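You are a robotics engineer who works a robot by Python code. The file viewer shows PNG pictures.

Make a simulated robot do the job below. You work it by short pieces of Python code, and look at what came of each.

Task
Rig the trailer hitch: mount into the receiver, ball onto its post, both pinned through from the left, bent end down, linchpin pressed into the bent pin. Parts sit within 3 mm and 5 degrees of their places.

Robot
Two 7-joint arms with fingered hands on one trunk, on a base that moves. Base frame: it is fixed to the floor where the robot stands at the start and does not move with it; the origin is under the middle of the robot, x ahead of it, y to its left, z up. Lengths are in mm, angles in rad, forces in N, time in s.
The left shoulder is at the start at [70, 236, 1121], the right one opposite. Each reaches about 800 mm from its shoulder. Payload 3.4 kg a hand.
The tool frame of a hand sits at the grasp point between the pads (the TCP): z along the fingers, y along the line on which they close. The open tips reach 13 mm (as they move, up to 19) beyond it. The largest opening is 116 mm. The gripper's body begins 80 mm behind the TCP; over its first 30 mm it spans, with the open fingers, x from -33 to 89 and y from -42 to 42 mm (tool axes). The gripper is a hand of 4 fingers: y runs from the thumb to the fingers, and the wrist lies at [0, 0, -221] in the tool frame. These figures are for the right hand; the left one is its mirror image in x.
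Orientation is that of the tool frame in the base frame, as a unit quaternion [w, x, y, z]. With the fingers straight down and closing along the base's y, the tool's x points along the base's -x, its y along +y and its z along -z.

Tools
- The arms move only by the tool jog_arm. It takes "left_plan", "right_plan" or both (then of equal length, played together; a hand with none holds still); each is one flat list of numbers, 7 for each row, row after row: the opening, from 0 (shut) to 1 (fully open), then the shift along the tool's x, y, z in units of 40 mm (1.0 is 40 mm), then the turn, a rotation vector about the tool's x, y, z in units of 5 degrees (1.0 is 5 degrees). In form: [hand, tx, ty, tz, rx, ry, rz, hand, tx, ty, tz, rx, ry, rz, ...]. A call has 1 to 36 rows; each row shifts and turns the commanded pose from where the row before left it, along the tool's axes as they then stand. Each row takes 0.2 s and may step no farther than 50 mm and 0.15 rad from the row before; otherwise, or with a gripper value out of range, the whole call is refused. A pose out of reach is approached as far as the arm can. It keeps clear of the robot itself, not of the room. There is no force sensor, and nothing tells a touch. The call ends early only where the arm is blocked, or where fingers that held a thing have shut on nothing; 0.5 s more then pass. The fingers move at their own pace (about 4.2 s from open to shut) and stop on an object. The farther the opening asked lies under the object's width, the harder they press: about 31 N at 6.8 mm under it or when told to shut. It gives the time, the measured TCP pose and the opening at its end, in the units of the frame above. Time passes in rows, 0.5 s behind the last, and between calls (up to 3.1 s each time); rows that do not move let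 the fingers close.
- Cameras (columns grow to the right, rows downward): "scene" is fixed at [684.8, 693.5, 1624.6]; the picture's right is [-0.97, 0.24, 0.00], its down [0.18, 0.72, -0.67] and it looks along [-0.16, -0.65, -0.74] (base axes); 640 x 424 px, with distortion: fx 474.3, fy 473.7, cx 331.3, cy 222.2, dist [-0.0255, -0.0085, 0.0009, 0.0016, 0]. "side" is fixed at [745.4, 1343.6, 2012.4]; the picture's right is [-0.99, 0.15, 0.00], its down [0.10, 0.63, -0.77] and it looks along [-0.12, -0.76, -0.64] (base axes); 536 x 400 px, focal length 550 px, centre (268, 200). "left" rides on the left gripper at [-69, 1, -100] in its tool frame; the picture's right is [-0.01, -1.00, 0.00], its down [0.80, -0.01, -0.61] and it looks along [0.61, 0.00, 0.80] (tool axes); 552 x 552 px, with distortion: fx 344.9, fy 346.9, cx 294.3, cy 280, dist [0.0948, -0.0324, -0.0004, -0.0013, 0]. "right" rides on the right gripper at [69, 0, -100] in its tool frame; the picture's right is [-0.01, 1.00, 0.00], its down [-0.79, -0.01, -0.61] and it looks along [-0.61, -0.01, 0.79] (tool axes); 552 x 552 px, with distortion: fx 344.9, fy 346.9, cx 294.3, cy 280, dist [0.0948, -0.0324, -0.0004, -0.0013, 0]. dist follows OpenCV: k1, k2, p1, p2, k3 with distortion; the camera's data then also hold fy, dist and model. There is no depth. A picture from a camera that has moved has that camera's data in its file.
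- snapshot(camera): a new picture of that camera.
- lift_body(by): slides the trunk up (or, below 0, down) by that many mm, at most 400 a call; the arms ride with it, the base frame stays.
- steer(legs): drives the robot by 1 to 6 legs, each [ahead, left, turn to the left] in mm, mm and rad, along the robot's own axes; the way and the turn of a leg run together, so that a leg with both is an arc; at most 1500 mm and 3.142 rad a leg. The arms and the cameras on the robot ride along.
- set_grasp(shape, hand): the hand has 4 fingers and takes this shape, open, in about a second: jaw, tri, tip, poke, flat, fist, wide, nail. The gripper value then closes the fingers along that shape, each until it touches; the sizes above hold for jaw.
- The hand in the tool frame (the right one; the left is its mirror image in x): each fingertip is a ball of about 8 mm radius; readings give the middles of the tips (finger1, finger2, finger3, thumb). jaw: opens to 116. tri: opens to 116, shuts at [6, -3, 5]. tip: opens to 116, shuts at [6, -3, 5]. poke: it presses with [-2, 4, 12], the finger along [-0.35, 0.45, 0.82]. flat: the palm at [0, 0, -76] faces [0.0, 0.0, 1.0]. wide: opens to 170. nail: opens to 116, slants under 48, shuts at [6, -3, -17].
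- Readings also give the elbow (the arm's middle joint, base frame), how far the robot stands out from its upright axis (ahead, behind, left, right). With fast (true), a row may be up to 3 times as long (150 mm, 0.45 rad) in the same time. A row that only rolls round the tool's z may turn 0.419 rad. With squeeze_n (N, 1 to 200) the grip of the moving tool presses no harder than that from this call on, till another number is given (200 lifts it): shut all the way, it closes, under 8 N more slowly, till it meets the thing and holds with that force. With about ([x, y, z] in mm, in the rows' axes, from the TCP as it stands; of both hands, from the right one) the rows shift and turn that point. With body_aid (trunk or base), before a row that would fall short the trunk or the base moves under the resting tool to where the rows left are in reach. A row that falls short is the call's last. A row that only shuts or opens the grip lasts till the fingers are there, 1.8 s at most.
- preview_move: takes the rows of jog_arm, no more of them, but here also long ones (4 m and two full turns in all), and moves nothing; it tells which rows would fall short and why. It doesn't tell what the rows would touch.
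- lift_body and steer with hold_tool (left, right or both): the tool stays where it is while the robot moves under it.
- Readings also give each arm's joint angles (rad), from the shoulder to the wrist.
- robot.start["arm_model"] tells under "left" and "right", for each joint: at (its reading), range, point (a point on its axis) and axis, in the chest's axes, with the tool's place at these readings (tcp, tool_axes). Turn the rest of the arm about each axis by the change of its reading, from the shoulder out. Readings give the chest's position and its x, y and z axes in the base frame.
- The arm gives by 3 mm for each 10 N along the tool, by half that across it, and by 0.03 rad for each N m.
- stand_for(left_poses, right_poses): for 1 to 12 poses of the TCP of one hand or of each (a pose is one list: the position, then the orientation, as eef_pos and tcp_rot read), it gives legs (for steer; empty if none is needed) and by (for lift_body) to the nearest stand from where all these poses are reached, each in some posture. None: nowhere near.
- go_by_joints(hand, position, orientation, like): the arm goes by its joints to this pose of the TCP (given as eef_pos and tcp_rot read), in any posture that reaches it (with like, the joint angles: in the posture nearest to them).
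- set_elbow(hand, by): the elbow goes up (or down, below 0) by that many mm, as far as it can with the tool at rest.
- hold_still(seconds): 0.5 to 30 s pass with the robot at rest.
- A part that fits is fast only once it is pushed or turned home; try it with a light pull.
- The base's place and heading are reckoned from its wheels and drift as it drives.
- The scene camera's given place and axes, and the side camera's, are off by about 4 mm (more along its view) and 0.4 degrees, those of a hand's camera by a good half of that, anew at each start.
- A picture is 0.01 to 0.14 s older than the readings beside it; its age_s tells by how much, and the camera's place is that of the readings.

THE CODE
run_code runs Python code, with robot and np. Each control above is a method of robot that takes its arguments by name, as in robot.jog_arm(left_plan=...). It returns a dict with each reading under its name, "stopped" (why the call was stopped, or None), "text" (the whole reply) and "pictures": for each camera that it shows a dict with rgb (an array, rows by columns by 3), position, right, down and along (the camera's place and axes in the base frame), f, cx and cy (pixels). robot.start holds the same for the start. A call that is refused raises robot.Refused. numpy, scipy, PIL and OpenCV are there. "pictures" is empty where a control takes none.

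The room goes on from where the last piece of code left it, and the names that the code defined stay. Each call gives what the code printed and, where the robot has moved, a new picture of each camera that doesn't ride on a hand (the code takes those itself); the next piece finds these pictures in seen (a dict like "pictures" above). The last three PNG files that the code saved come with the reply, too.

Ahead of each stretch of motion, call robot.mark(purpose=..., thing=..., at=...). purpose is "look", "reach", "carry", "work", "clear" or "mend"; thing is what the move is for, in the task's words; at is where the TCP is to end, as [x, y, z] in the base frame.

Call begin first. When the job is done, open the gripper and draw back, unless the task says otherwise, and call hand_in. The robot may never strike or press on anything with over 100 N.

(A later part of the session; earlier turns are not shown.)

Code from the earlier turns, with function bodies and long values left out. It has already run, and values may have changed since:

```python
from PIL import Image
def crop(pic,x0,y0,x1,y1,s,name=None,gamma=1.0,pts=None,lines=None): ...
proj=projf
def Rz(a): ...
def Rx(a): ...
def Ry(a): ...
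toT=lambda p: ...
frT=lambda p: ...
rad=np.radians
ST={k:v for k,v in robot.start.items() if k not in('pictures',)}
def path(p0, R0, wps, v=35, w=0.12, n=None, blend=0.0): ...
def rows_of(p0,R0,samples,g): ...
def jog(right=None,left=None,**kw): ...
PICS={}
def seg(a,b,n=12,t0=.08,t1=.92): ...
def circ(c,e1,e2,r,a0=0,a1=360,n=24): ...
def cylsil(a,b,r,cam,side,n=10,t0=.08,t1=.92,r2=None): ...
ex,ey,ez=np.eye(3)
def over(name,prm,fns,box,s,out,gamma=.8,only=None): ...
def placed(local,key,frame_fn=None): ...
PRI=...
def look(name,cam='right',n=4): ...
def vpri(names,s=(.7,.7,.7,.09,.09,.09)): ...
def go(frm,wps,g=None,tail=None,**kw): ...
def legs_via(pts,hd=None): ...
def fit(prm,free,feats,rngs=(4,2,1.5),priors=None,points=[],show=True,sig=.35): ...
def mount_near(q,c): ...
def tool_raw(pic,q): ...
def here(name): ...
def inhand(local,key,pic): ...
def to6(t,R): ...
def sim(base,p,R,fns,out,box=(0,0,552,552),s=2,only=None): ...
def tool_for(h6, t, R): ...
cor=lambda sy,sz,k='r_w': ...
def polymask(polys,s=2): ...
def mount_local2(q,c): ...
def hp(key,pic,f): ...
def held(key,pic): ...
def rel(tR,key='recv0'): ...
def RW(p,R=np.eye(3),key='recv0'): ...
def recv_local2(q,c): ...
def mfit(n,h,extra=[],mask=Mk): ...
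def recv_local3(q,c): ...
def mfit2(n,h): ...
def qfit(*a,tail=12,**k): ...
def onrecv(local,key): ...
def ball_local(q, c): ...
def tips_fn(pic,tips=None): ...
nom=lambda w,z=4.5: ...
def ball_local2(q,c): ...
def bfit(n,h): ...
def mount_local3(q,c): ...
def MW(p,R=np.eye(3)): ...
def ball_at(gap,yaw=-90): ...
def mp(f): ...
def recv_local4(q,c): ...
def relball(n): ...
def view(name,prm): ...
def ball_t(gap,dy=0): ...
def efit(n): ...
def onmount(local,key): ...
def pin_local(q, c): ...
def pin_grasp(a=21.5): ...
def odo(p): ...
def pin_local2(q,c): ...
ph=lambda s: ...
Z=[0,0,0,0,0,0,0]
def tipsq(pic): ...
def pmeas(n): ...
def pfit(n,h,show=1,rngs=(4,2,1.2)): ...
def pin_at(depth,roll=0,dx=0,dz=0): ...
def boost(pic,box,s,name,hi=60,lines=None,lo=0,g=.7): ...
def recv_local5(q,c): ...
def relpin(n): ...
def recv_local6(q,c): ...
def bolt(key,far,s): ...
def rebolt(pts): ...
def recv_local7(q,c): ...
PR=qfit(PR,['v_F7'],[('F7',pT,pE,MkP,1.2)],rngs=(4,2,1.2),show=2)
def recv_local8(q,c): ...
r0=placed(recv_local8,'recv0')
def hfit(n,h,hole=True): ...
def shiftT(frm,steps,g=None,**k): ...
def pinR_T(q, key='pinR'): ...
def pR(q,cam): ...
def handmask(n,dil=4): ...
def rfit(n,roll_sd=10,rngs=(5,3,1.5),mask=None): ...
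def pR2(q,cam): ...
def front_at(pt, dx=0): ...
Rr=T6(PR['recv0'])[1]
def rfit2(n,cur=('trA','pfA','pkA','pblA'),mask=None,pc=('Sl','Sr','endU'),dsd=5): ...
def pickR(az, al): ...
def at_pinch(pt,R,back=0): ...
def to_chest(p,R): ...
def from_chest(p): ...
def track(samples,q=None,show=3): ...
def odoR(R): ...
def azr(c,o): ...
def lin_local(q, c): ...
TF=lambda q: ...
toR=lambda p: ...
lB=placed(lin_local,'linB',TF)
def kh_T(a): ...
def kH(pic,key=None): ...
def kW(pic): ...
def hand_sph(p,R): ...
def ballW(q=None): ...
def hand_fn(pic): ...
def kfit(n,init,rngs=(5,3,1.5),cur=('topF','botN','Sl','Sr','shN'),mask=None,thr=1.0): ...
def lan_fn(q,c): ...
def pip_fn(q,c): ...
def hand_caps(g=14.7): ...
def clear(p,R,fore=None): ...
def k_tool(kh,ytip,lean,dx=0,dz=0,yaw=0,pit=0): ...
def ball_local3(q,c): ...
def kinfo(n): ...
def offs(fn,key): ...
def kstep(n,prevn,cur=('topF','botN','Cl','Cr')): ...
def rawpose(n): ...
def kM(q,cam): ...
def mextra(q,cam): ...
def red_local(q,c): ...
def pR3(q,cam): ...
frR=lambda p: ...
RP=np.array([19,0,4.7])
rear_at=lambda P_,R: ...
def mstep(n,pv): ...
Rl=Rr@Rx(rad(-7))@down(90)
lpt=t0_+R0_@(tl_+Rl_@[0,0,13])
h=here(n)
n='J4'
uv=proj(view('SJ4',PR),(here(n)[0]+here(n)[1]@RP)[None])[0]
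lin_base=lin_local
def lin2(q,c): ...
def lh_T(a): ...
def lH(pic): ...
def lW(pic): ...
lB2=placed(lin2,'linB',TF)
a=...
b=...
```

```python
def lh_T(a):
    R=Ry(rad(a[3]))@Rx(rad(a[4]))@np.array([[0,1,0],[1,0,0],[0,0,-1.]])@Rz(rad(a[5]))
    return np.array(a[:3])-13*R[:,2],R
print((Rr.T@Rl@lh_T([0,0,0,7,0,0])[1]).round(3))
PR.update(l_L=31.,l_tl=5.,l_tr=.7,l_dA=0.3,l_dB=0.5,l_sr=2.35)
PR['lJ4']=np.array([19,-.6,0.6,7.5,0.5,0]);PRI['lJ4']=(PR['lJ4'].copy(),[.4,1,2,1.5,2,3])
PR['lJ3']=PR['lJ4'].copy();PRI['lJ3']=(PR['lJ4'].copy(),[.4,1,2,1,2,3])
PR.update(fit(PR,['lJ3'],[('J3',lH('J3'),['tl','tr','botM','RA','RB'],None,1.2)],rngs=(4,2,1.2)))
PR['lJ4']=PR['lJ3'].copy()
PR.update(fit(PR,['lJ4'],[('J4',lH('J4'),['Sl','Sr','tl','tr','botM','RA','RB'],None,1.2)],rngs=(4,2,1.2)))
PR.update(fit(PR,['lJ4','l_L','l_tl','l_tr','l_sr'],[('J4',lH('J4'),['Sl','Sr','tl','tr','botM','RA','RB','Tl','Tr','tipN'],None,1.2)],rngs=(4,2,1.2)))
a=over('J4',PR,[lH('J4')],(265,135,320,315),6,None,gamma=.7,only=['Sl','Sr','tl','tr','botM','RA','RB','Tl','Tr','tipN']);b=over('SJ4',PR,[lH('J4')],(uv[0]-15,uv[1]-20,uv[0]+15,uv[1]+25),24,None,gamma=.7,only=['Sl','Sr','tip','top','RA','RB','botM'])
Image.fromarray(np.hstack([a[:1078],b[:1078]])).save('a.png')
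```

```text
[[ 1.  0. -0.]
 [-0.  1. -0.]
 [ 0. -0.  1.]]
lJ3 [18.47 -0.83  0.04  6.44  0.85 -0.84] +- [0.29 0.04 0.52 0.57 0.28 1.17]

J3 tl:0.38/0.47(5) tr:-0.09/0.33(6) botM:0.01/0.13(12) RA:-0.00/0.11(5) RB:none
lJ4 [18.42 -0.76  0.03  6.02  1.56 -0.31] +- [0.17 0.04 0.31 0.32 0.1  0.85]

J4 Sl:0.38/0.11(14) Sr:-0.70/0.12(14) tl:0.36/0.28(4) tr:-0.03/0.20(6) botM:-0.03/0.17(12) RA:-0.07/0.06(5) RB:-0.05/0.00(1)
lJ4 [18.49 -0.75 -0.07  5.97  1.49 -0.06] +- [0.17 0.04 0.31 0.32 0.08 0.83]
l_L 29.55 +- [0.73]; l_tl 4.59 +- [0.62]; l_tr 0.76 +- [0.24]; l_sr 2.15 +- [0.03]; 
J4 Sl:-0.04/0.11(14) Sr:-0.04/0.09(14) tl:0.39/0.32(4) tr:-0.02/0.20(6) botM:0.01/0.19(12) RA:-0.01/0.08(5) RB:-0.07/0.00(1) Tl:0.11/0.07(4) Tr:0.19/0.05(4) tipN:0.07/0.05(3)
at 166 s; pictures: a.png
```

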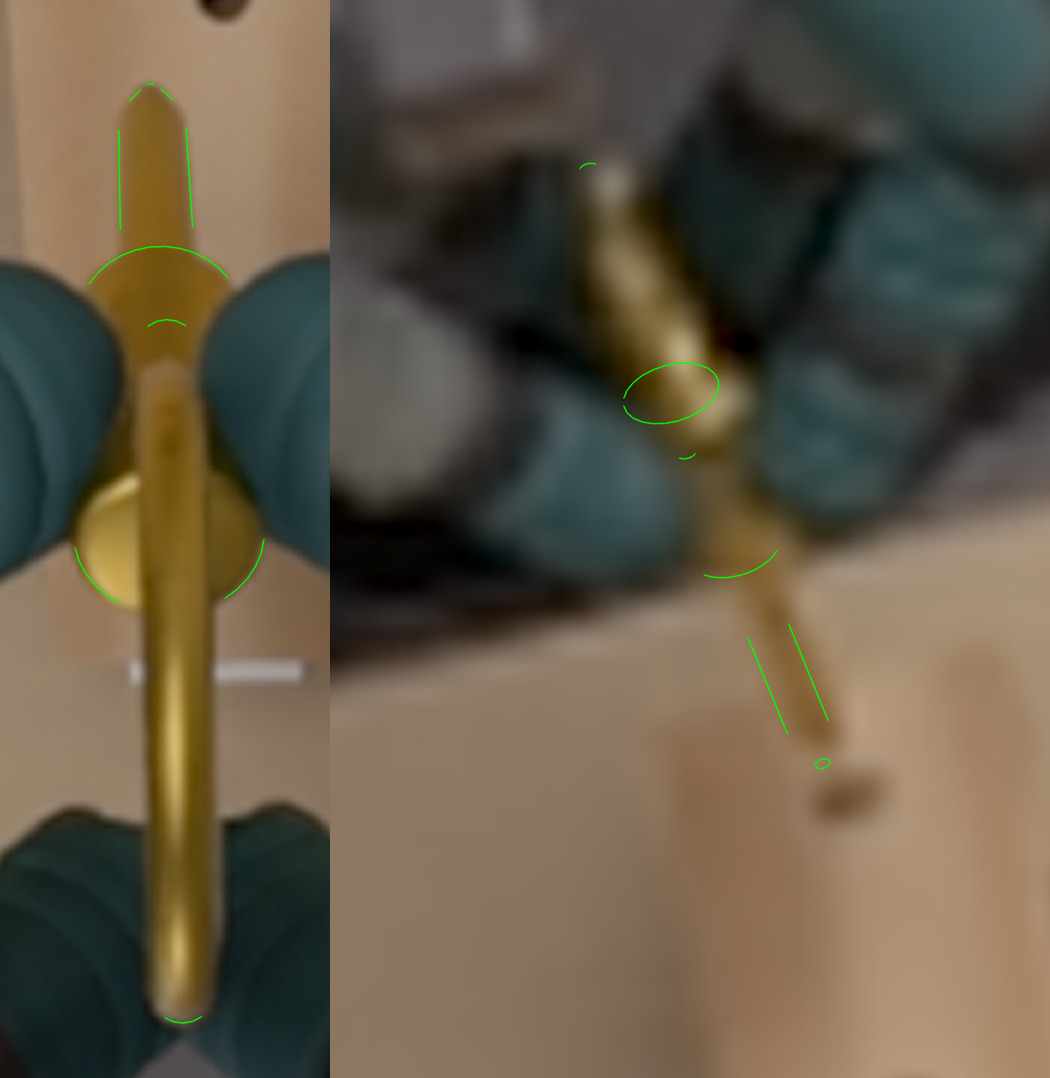

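```python
def xh(q=None):
    q=q or PR;t,R=pinR_T(q);return t+R[:,0]*(q['p_L']-q['p_h'])-R[:,1]*q['p_r']
def l_tool(lh,ztip,dx=0,dy=0,H=None):
    # tool pose that stands the linchpin upright with its tip ztip over the top of the cross hole
    t,Rk=lh_T(np.r_[lh[:5],0]);R=Rr@Rk.T;H=xh() if H is None else H
    return H+Rr@[dx,dy,ztip+PR['l_L']]-R@t,R
def linfo(n):
    t,R=lW(n);tip=t-R[:,2]*PR['l_L'];d=Rr.T@R[:,2]
    print('tip',(Rr.T@(tip-xh())).round(2),'head',(Rr.T@(t-xh())).round(2),'lean x,y',np.degrees(d[:2]).round(2))
linfo('J4');print(toT(xh()))
h=here('J4');lh=PR['lJ4']
sm=path(*h,[l_tool(lh,22,6,-25),l_tool(lh,8)],v=24,w=.1,blend=.5)
jog(rows_of(*h,sm,0))
n='J5';look(n,n=8);vpri([n],s=(1,1,1,.09,.09,.09));PR['lJ5']=lh.copy()
over(n,PR,[lH(n),r0,pR3],(130,0,460,250),3.4,'a.png',gamma=.7,only=['Sl','Sr','tl','tr','botM','Tl','Tr','tipN','hr','El','Er','trA','tlA','ft','pbr','pr','pfr','tip'])
crop(PICS[n],255,100,330,180,12,'b.png',gamma=.7);
```

```text
tip [  24.21 -106.91    5.38] head [  24.88 -106.37   34.91] lean x,y [1.31 1.06]
[ 34.5 -36.7 840. ]
stopped: None | t 167.8 R [886.3, -218.2, 892.0] [0.047, 0.652, 0.756, -0.027] w 8.1 q [1.637, 0.66, -1.693, 1.37, -1.59, 1.571, -2.257] elb [695.0, -444.6, 1132.0] base [282.5, -179.7, 0.329] chest [286.1, -177.1, 1120.4]
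at 168 s; pictures: scene, side, a.png, b.png
```

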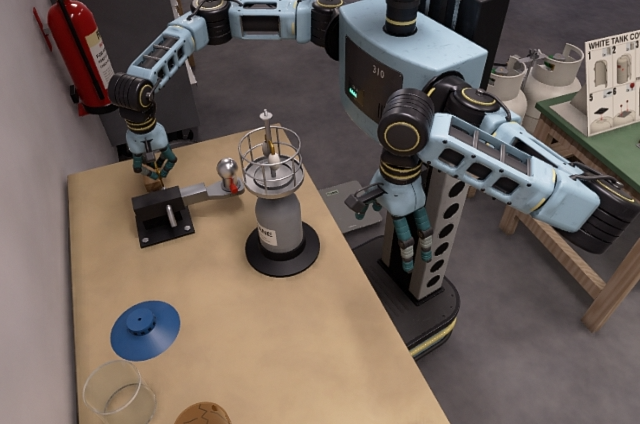

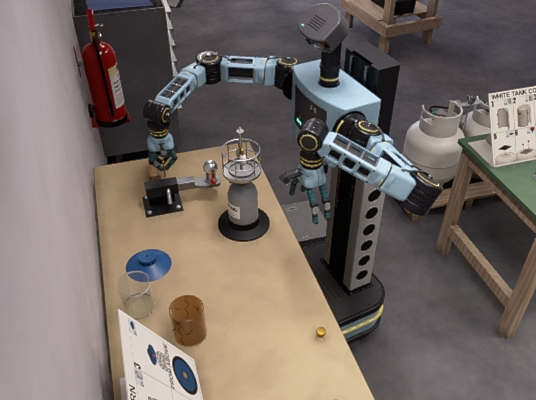

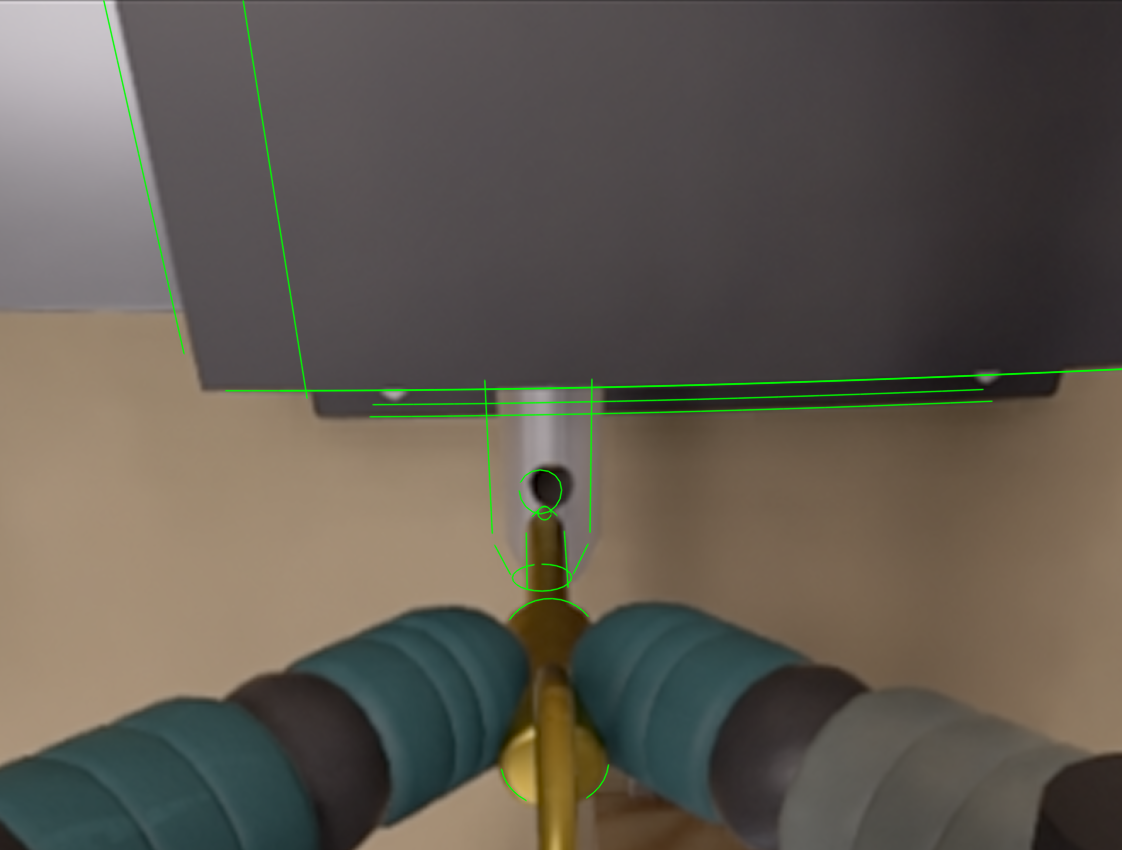

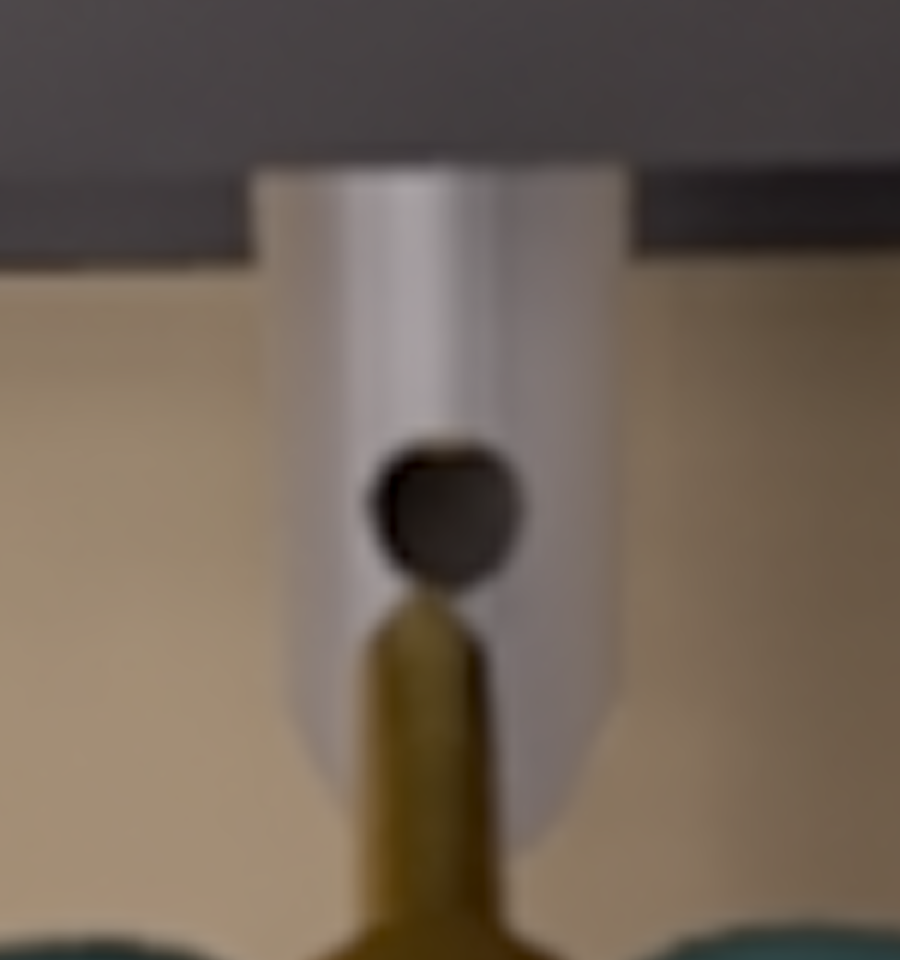

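```python
MJ=np.zeros((552,552),np.uint8);MJ[:176]=1
def lstep(n,pv,hole_=True,cur=('Sl','Sr','tl','tr','botM','RA','Tl','Tr','tipN'),rc=('trA','ft','pbr'),zs=.3):
    if n not in PICS: look(n,n=8)
    vpri([n],s=(1,1,1,.09,.09,.09));PR['v_'+n]=PR['v_'+pv].copy();PRI['v_'+n]=(np.r_[PR['v_'+pv][:3]*.6,0,0,0],[.8,.8,.7,.09,.09,.09])
    PRI['pinR']=(np.r_[PR['pinR'][:2],.5,0,.4,-.25],[2,3,.3,.3,.3,.15])
    fe=[(n,r0,list(rc),MJ,1.0)]
    PR.update(fit(PR,['v_'+n],fe,rngs=(5,2.5,1.2),show=2))
    if hole_: PR.update(fit(PR,['pinR'],[(n,pR3,['El','Er','hr'],MJ,1.0)],rngs=(3,2,1.2),show=1))
    PR['l'+n]=PR['l'+pv].copy();PRI['l'+n]=(PR['l'+n].copy(),[.3,1,zs,2,2,2])
    PR.update(fit(PR,['l'+n],[(n,lH(n),list(cur),None,1.2)],rngs=(4,2,1.2)));linfo(n)
    a=over(n,PR,[lH(n),r0,pR3],(250,100,340,340),4.5,None,gamma=.7,only=list(cur)+['hr','El','Er','trA']);b=crop(PICS[n],250,100,340,340,4.5,gamma=.7)
    Image.fromarray(np.hstack([a,b])).save('a.png')
lstep('J5','J4')
```

```text
v_J5 [-0.94 -0.05  0.29  0.01 -0.04 -0.13] +- [0.16 0.24 0.66 0.09 0.09 0.04]

J5 trA:0.00/0.19(39) ft:-0.00/0.09(9) pbr:none
pinR [71.09 88.54  0.39  0.36  0.38 -0.27] +- [0.11 0.65 0.28 0.19 0.19 0.15]

J5 El:0.18/0.36(12) Er:-0.13/0.06(6) hr:-0.03/0.18(16)
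lJ5 [18.41 -0.91  0.04  6.1   1.11  0.9 ] +- [0.11 0.04 0.19 0.14 0.08 0.82]

J5 Sl:0.16/0.11(14) Sr:-0.26/0.17(14) tl:0.30/0.51(5) tr:-0.07/0.27(6) botM:0.08/0.26(11) RA:-0.05/0.11(5) Tl:0.17/0.46(4) Tr:0.07/0.05(4) tipN:-0.32/0.26(2)
tip [-0.86  0.38  8.2 ] head [-0.95  0.38 37.75] lean x,y [-0.17  0.01]
at 168 s; pictures: a.png
```

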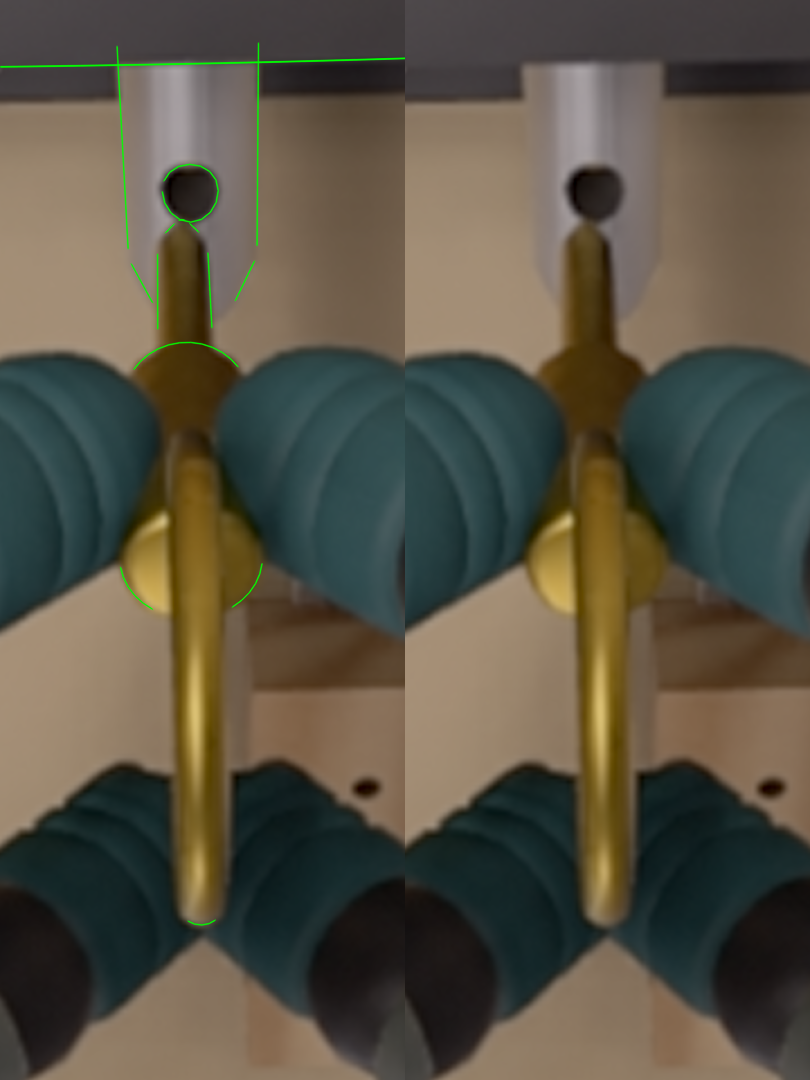

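```python
h=here('J5');lh=PR['lJ5']
robot.mark(purpose='work',thing='linchpin',at=odo(l_tool(lh,-PR['l_L'])[0]))
jog(rows_of(*h,[l_tool(lh,z_) for z_ in(5.5,2,-.5,-1.5)],0))
look('J6',n=8)
lstep('J6','J5',hole_=False,rc=('trA','ft'))
crop(PICS['J6'],265,120,315,175,18,'b.png',gamma=.6);
```

```text
stopped: None | t 168.8 R [886.0, -218.2, 882.8] [0.047, 0.651, 0.757, -0.027] w 8.1 q [1.621, 0.658, -1.696, 1.363, -1.597, 1.553, -2.258] elb [695.3, -441.7, 1127.8] base [282.5, -179.7, 0.329] chest [286.1, -177.2, 1120.4]
v_J6 [-0.32  0.33  0.03  0.01 -0.06 -0.16] +- [0.16 0.26 0.65 0.09 0.09 0.04]

J6 trA:-0.02/0.22(38) ft:-0.00/0.09(9)
lJ6 [18.33 -0.87  0.18  6.31  1.23  0.32] +- [0.11 0.04 0.18 0.13 0.08 0.83]

J6 Sl:0.04/0.14(14) Sr:-0.10/0.09(14) tl:0.19/0.52(5) tr:0.03/0.24(6) botM:0.05/0.14(11) RA:0.02/0.05(5) Tl:-0.02/0.12(4) Tr:0.34/0.17(4) tipN:0.16/0.10(3)
tip [-0.22  0.15 -0.94] head [-0.24  0.03 28.61] lean x,y [-0.03 -0.24]
at 169 s; pictures: scene, side, a.png, b.png
```

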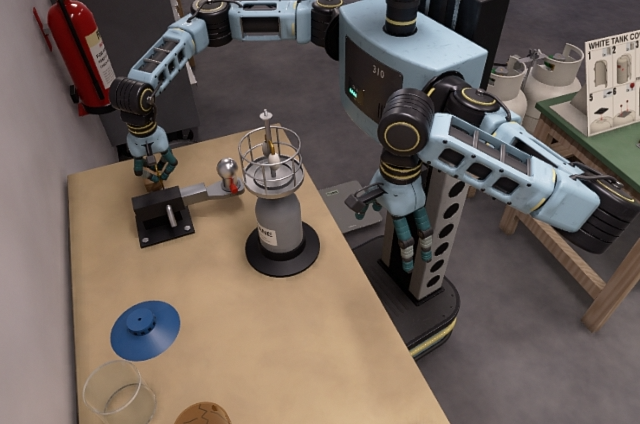

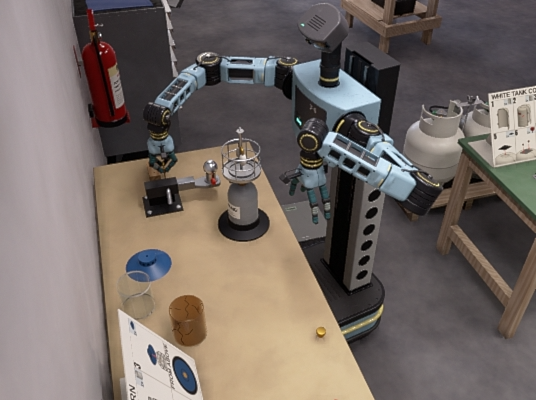

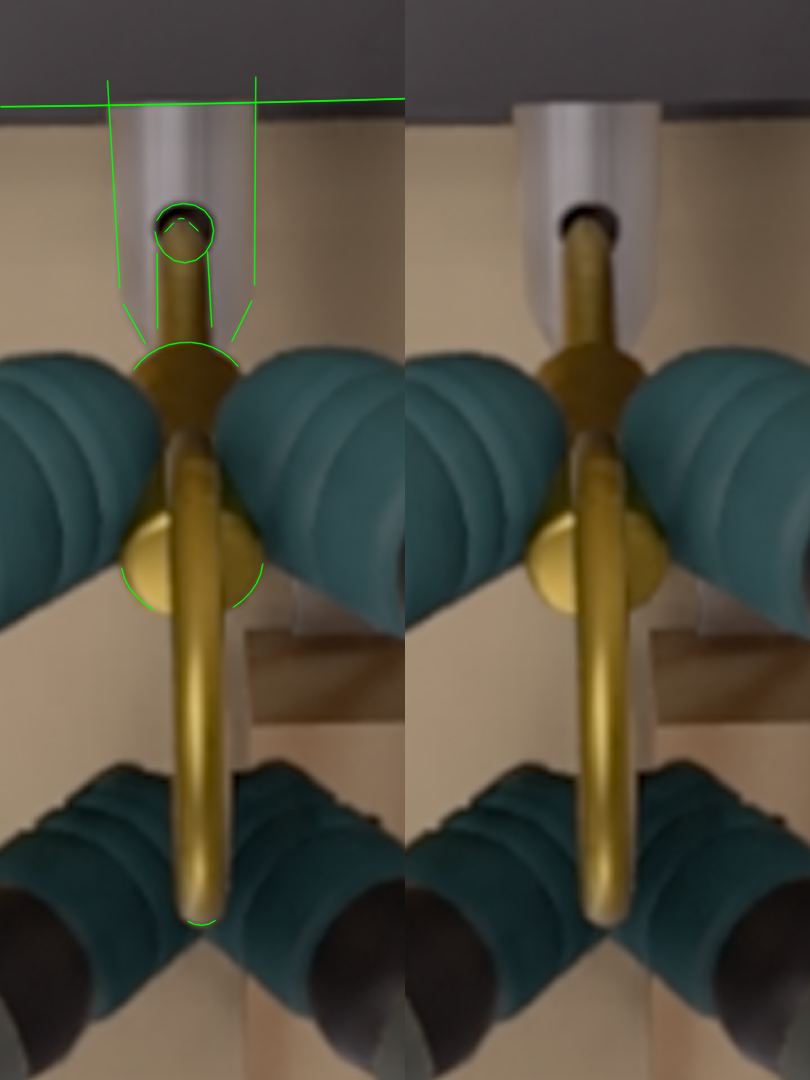

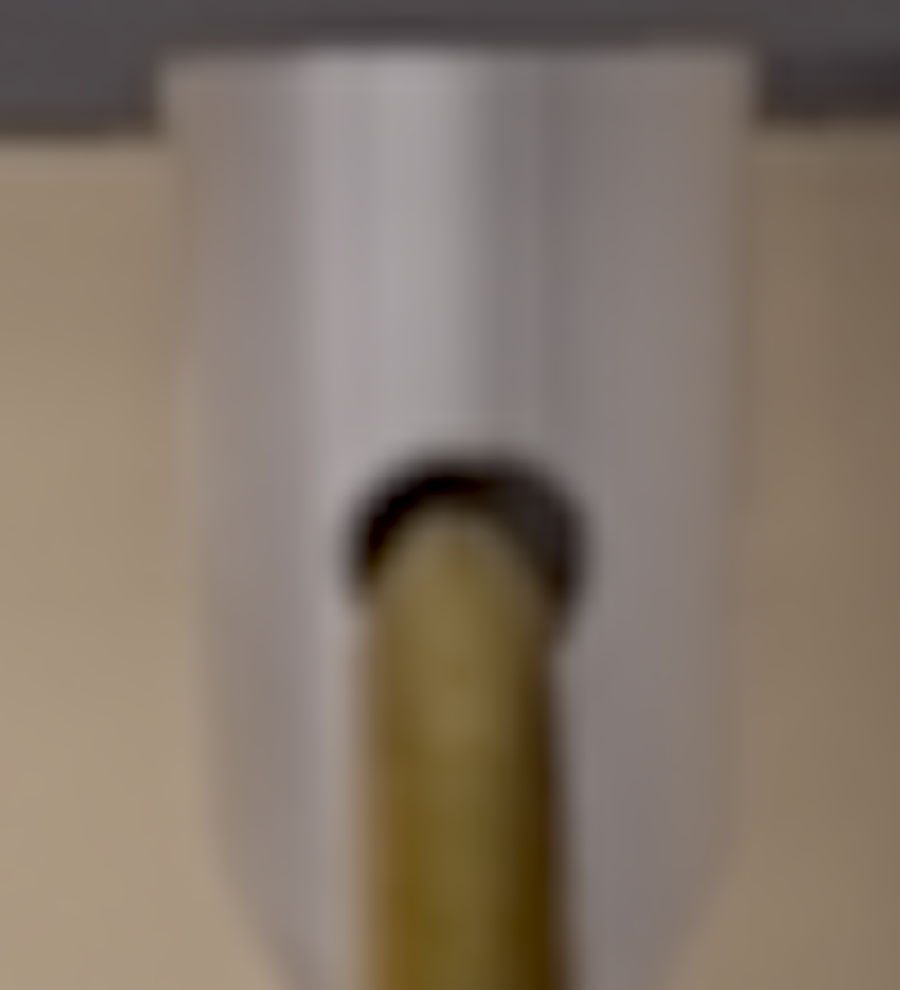

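```python
h=here('J6');cL=h
def lpush(steps,g=0,**k):
    global cL
    shiftT(cL,steps,g,**k);cL=(cL[0]+Rr@np.array(steps[-1],float),cL[1])
def lag(n): print('lag',(Rr.T@(rawpose(n)[0]+PR['v_J6'][:3]-cL[0])).round(2),ST['right_fingertips'])
lpush([[.1,-.05,-3],[.2,-.1,-7],[.2,-.1,-12],[.2,-.1,-16.5],[.2,-.1,-19.5]])
look('J7',n=8);lag('J7')
lstep('J7','J6',hole_=False,rc=('trA','ft'),cur=('tl','tr','botM','RA'),zs=2)
```

```text
stopped: None | t 170.0 R [886.3, -218.7, 866.5] [0.048, 0.651, 0.757, -0.026] w 7.6 q [1.59, 0.653, -1.707, 1.353, -1.613, 1.518, -2.258] elb [694.5, -438.6, 1122.3] base [282.5, -179.7, 0.329] chest [285.6, -177.1, 1120.5]
lag [-0.01  0.62  2.95] [[18.6, 8.0, 2.1], [-19.4, 4.2, 4.1], [-19.0, -5.5, 4.0], [18.8, -9.6, 2.3]]
v_J7 [-0.05  0.66 -0.18  0.02 -0.07 -0.14] +- [0.18 0.29 0.63 0.09 0.08 0.04]

J7 trA:0.00/0.13(40) ft:0.01/0.09(10)
lJ7 [18.33 -1.14 -0.24  5.18  0.42 -0.89] +- [0.27 0.04 0.48 0.53 0.26 1.03]

J7 tl:0.24/0.75(5) tr:0.09/0.24(6) botM:-0.12/0.39(11) RA:0.00/0.08(5)
tip [  0.68   0.2  -17.26] head [ 0.2   0.65 12.28] lean x,y [-0.93  0.87]
at 170 s; pictures: scene, side, a.png
```

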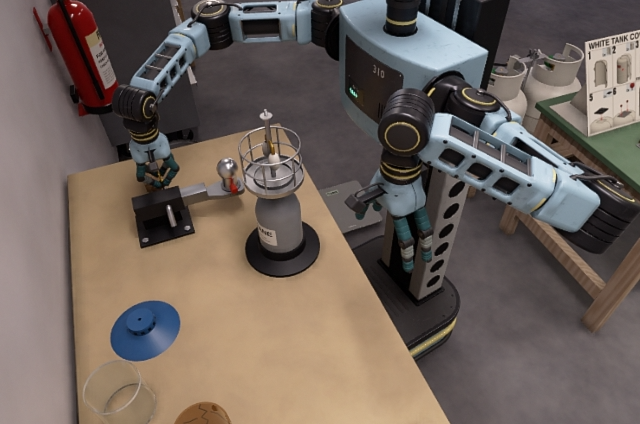

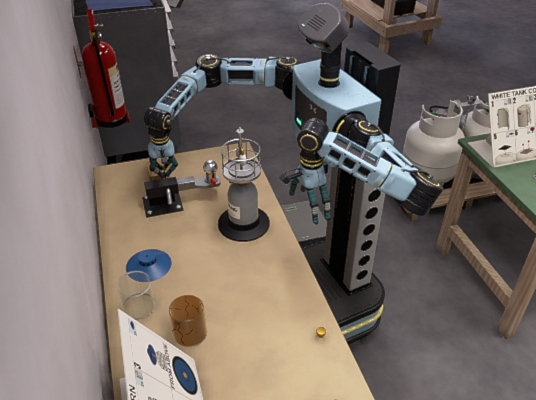

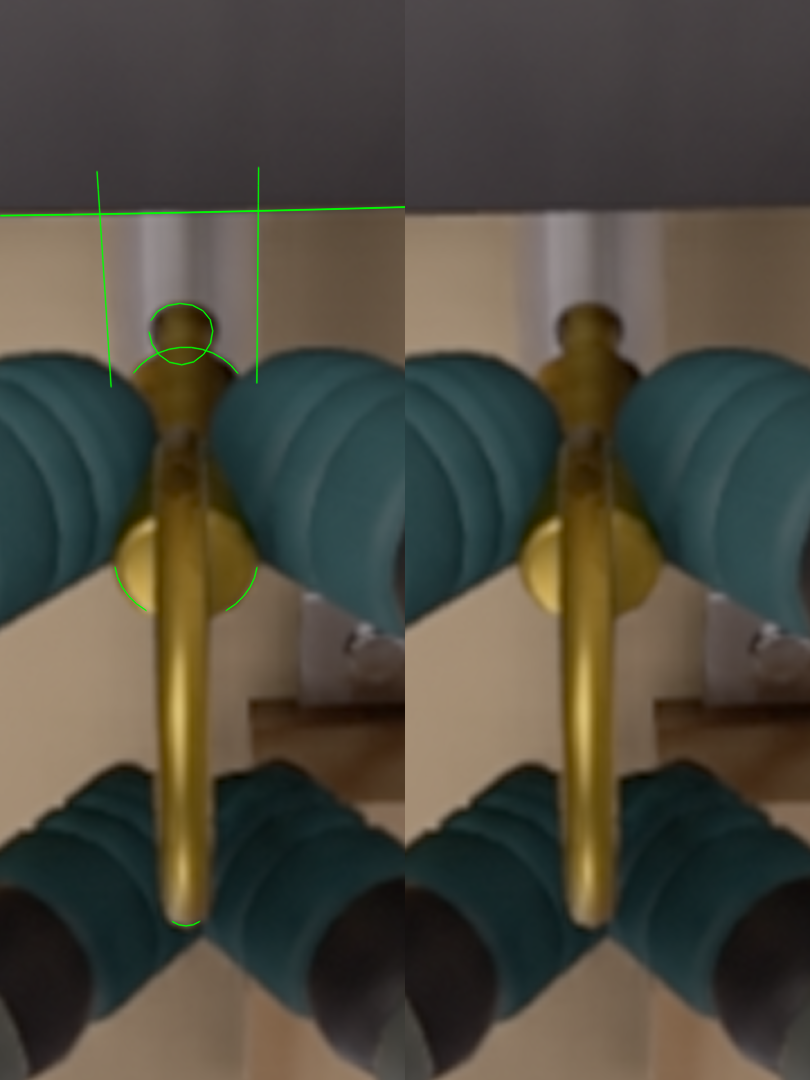

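```python
lpush([[0,-.2,-2.5],[0.1,-.4,-5.5],[.1,-.5,-8]])
look('J8',n=8);lag('J8')
lstep('J8','J7',hole_=False,rc=('trA','ft'),cur=('tl','tr','botM','RA'),zs=2)
```

```text
stopped: None | t 171.0 R [885.5, -217.8, 857.1] [0.046, 0.651, 0.757, -0.025] w 7.7 q [1.578, 0.653, -1.71, 1.349, -1.62, 1.503, -2.26] elb [696.5, -437.4, 1116.0] base [282.5, -179.7, 0.329] chest [284.9, -177.0, 1119.1]
lag [-0.57  1.54  1.9 ] [[18.6, 8.0, 2.1], [-19.4, 4.2, 4.1], [-19.0, -5.5, 4.0], [17.8, -10.0, 2.4]]
v_J8 [-0.07 -0.09  0.1   0.02 -0.07 -0.15] +- [0.19 0.31 0.62 0.09 0.08 0.04]

J8 trA:0.00/0.13(39) ft:0.00/0.10(10)
lJ8 [18.29 -1.21 -0.46  4.71  0.3  -1.12] +- [0.27 0.04 0.48 0.52 0.27 1.03]

J8 tl:0.20/0.70(3) tr:0.04/0.22(6) botM:-0.01/0.10(12) RA:0.00/0.02(5)
tip [  0.11  -0.34 -25.76] head [-0.44  0.25  3.78] lean x,y [-1.07  1.13]
at 171 s; pictures: scene, side, a.png
```

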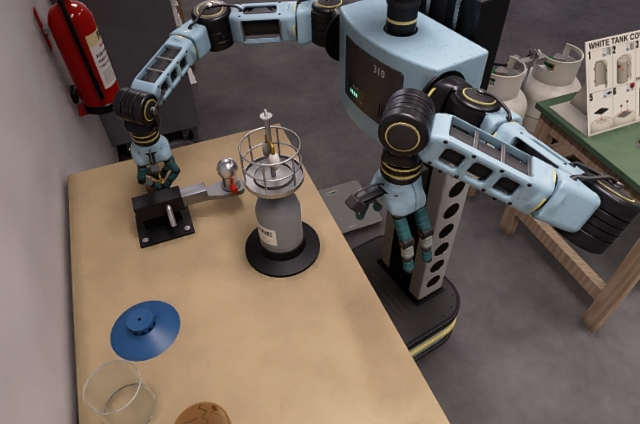

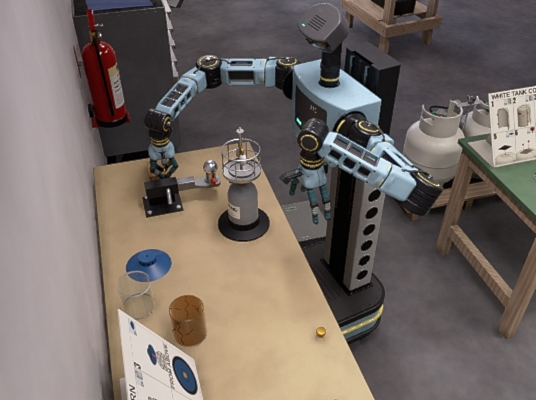

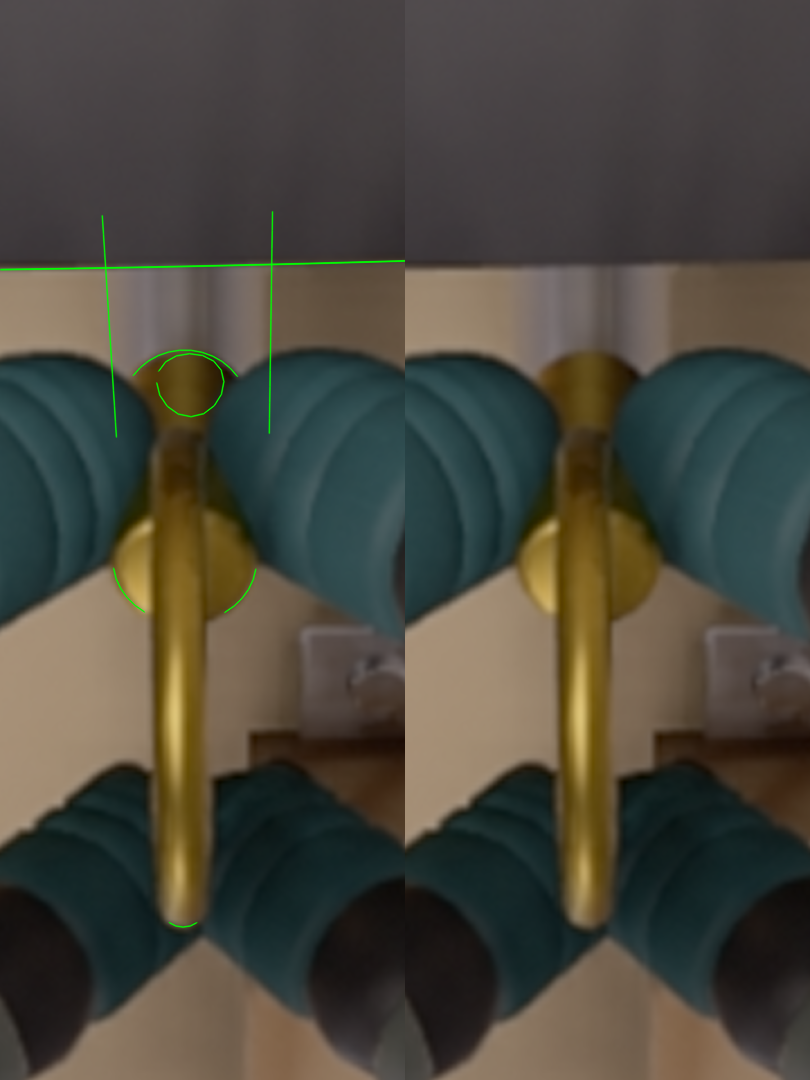

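```python
lpush([[0.1,-.1,-2.5],[0.2,-.2,-5],[.2,-.3,-7],[.2,-.3,-8.3]])
look('J9',n=8);lag('J9')
lstep('J9','J8',hole_=False,rc=('trA','ft'),cur=('tl','tr','botM','RA'),zs=2)
```

```text
stopped: None | t 172.1 R [885.3, -219.0, 853.7] [0.046, 0.652, 0.757, -0.023] w 8.3 q [1.567, 0.649, -1.71, 1.342, -1.623, 1.491, -2.264] elb [694.2, -438.6, 1112.9] base [282.5, -179.7, 0.329] chest [284.6, -177.0, 1119.5]
lag [-0.95  1.62  6.3 ] [[18.6, 8.0, 2.1], [-19.4, 4.2, 4.1], [-19.0, -5.5, 4.0], [17.8, -10.0, 2.4]]
v_J9 [-0.05  0.48 -0.15  0.01 -0.08 -0.16] +- [0.19 0.32 0.62 0.09 0.08 0.04]

J9 trA:-0.00/0.14(39) ft:0.00/0.08(10)
lJ9 [18.35 -1.38 -1.8   4.45  0.05  3.38] +- [0.27 0.04 0.48 0.52 0.27 1.08]

J9 tl:0.26/0.67(5) tr:-0.05/0.47(6) botM:-0.00/0.19(12) RA:0.12/0.50(4)
tip [  0.14   0.14 -28.51] head [-0.63  0.77  1.03] lean x,y [-1.5  1.2]
at 172 s; pictures: scene, side, a.png
```

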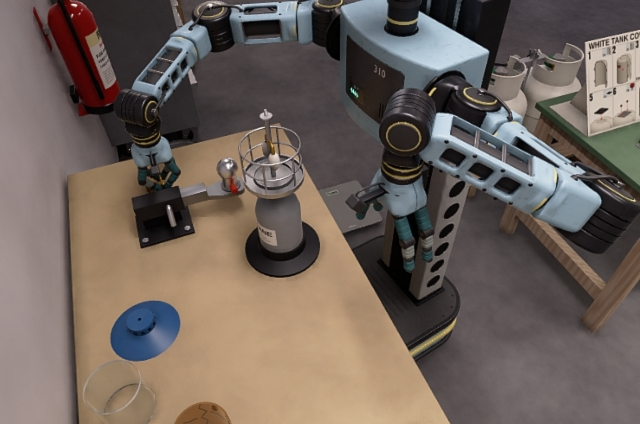

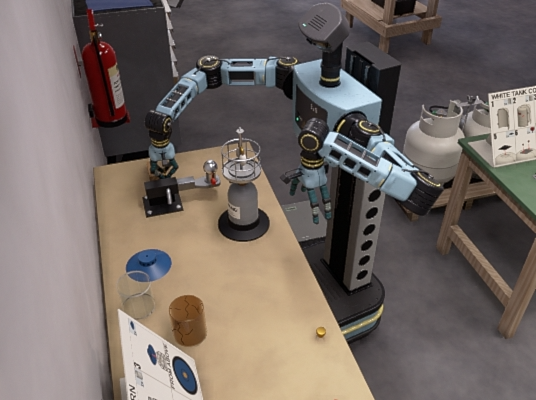

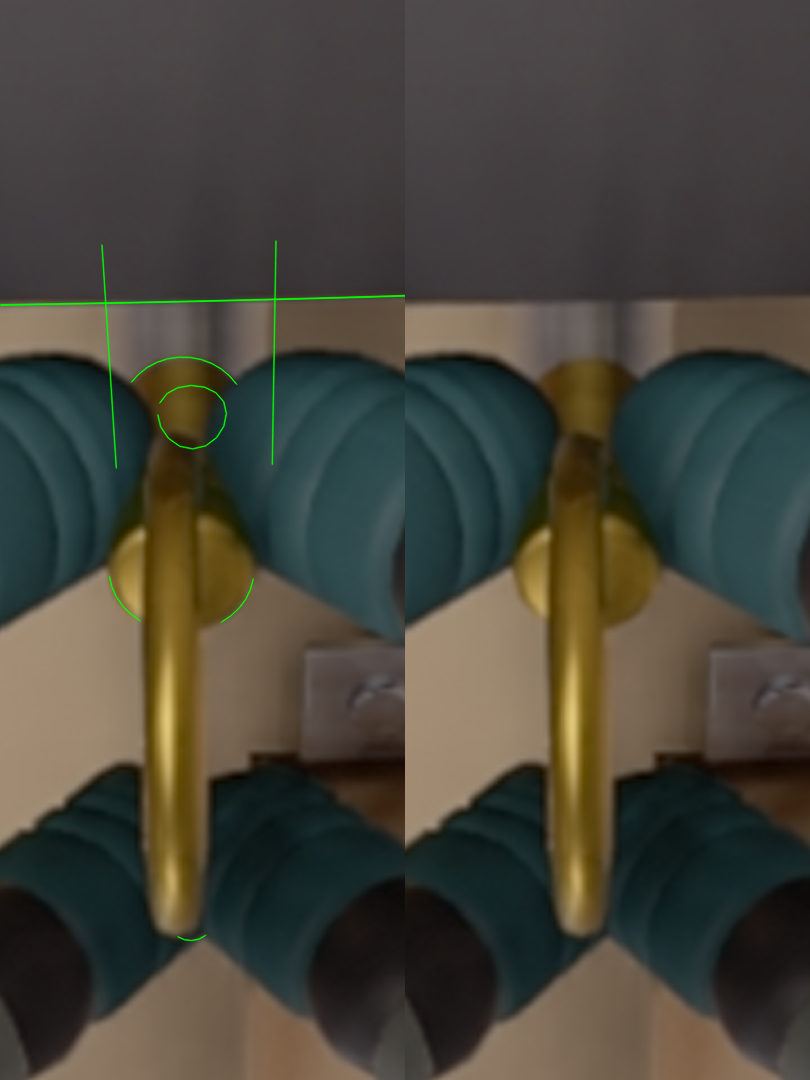

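```python
lpush([[0.3,-.1,-1.3],[0.6,-.2,-2.5]])
look('J10',n=8);lag('J10')
lstep('J10','J9',hole_=False,rc=('trA','ft'),cur=('tl','tr','botM','RA'),zs=2)
for n in('J8','J9','J10'):
    t,R=lW(n);c=view(n,PR)['position'];a=Rr.T@(t-xh());d=Rr.T@(t-c);print(n,'height of the head if it is on the hole axis',round(a[2]-a[1]*d[2]/d[1],2))
```

```text
stopped: None | t 173.0 R [886.8, -214.8, 849.7] [0.044, 0.651, 0.757, -0.021] w 7.0 q [1.56, 0.646, -1.71, 1.337, -1.623, 1.48, -2.265] elb [695.4, -438.7, 1112.1] base [282.5, -179.6, 0.329] chest [285.0, -175.2, 1119.7]
lag [-0.03  5.18  5.14] [[18.7, 1.4, 0.3], [-19.4, 4.2, 4.1], [-19.0, -5.5, 4.0], [19.6, -7.4, 1.0]]
v_J10 [-0.17  0.26 -0.04 -0.01 -0.   -0.03] +- [0.3  0.79 0.66 0.09 0.09 0.08]

J10 trA:none ft:-0.01/0.10(11)
lJ10 [18.4  -1.96 -1.74  5.58 -0.92  2.35] +- [0.28 0.13 0.53 1.65 1.06 1.66]

J10 tl:0.27/0.44(3) tr:-0.23/0.50(5) botM:0.05/0.00(1) RA:-0.12/0.00(1)
tip [  1.51   4.41 -32.03] head [ 0.28  4.29 -2.5 ] lean x,y [-2.38 -0.23]
J8 height of the head if it is on the hole axis 3.34
J9 height of the head if it is on the hole axis -0.36
J10 height of the head if it is on the hole axis -10.43
at 173 s; pictures: scene, side, a.png
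```

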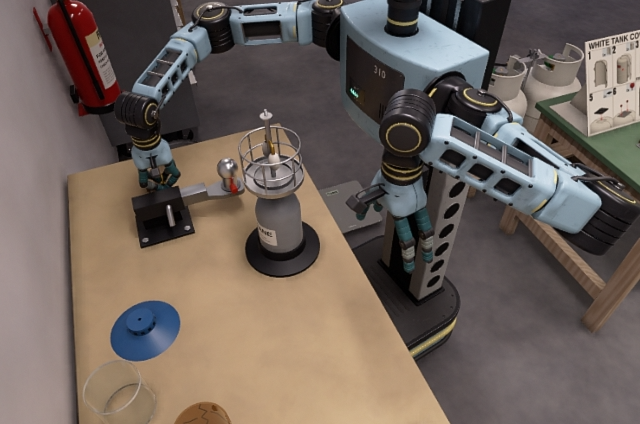

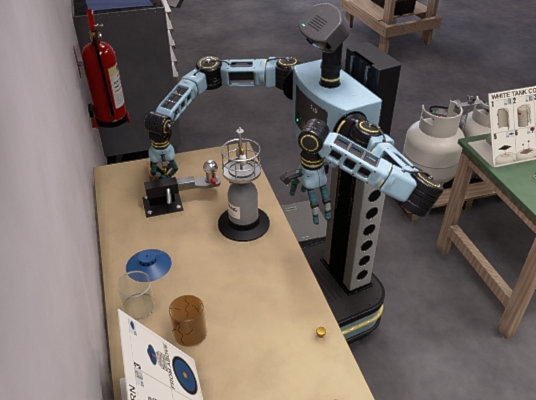

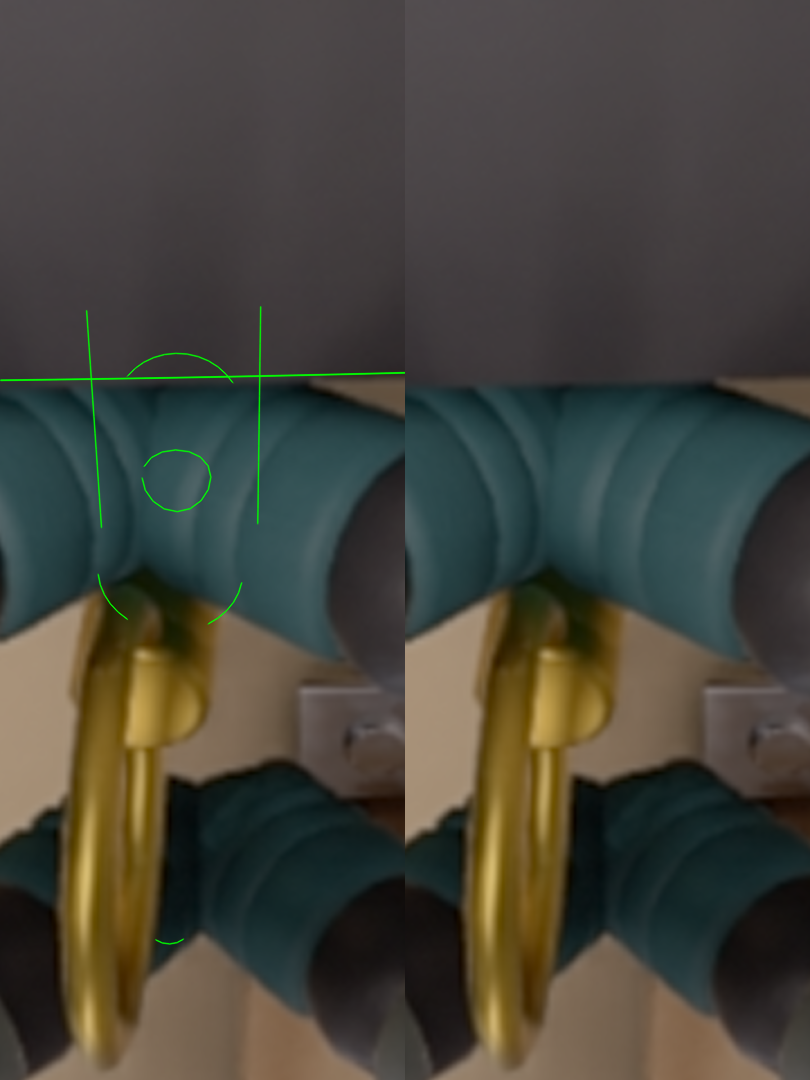

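```python
look('J10b',n=8);look('SJ10','scene',n=8);look('DJ10','side',n=8)
crop(PICS['J10b'],150,120,450,420,3.5,'a.png',gamma=.7)
a=crop(PICS['SJ4'],140,165,200,235,9,gamma=.6);b=crop(PICS['SJ10'],140,165,200,235,9,gamma=.6)
Image.fromarray(np.hstack([a,b])).save('b.png')
for s_ in('SJ4','SJ10'):
    Q_=dict(PR);Q_['pinR']=np.array([71.5,87,.3,0,.3,-.3]);PRI['pinR']=(Q_['pinR'].copy(),[4,8,.4,.3,.4,.15]);Q_=fit(Q_,['pinR'],[(s_,pR3,['Sl','Sr','endU'],None,2)],rngs=(3,2,1.5,1),show=1)
print(ST['text'][:300])
```

```text
pinR [71.07 89.13  0.31 -0.01  0.51 -0.3 ] +- [0.4  0.84 0.4  0.3  0.31 0.15]

SJ4 Sl:0.06/0.10(14) Sr:-0.19/0.29(12) endU:0.00/0.06(10)
pinR [73.89 83.4   0.31 -0.01  0.46 -0.3 ] +- [0.41 0.84 0.4  0.3  0.31 0.15]

SJ10 Sl:0.05/0.11(14) Sr:-0.17/0.23(9) endU:0.01/0.11(10)
time: 173.0
left_eef_pos: [463.2, 223.7, 1034.3]
left_tcp_rot: [-0.001, -0.163, 0.987, -0.001]
left_gripper_width: 115.9
left_shape: jaw
left_fingertips: [[-19.3, 65.7, 5.1], [19.0, 66.4, 4.4], [18.6, -66.0, 4.8], [-19.2, -66.1, 4.3]]
left_joint angles: [1.785, 1.574, -1.246, 2.342, -1.178, 1.95, -0
at 173 s; pictures: a.png, b.png
```

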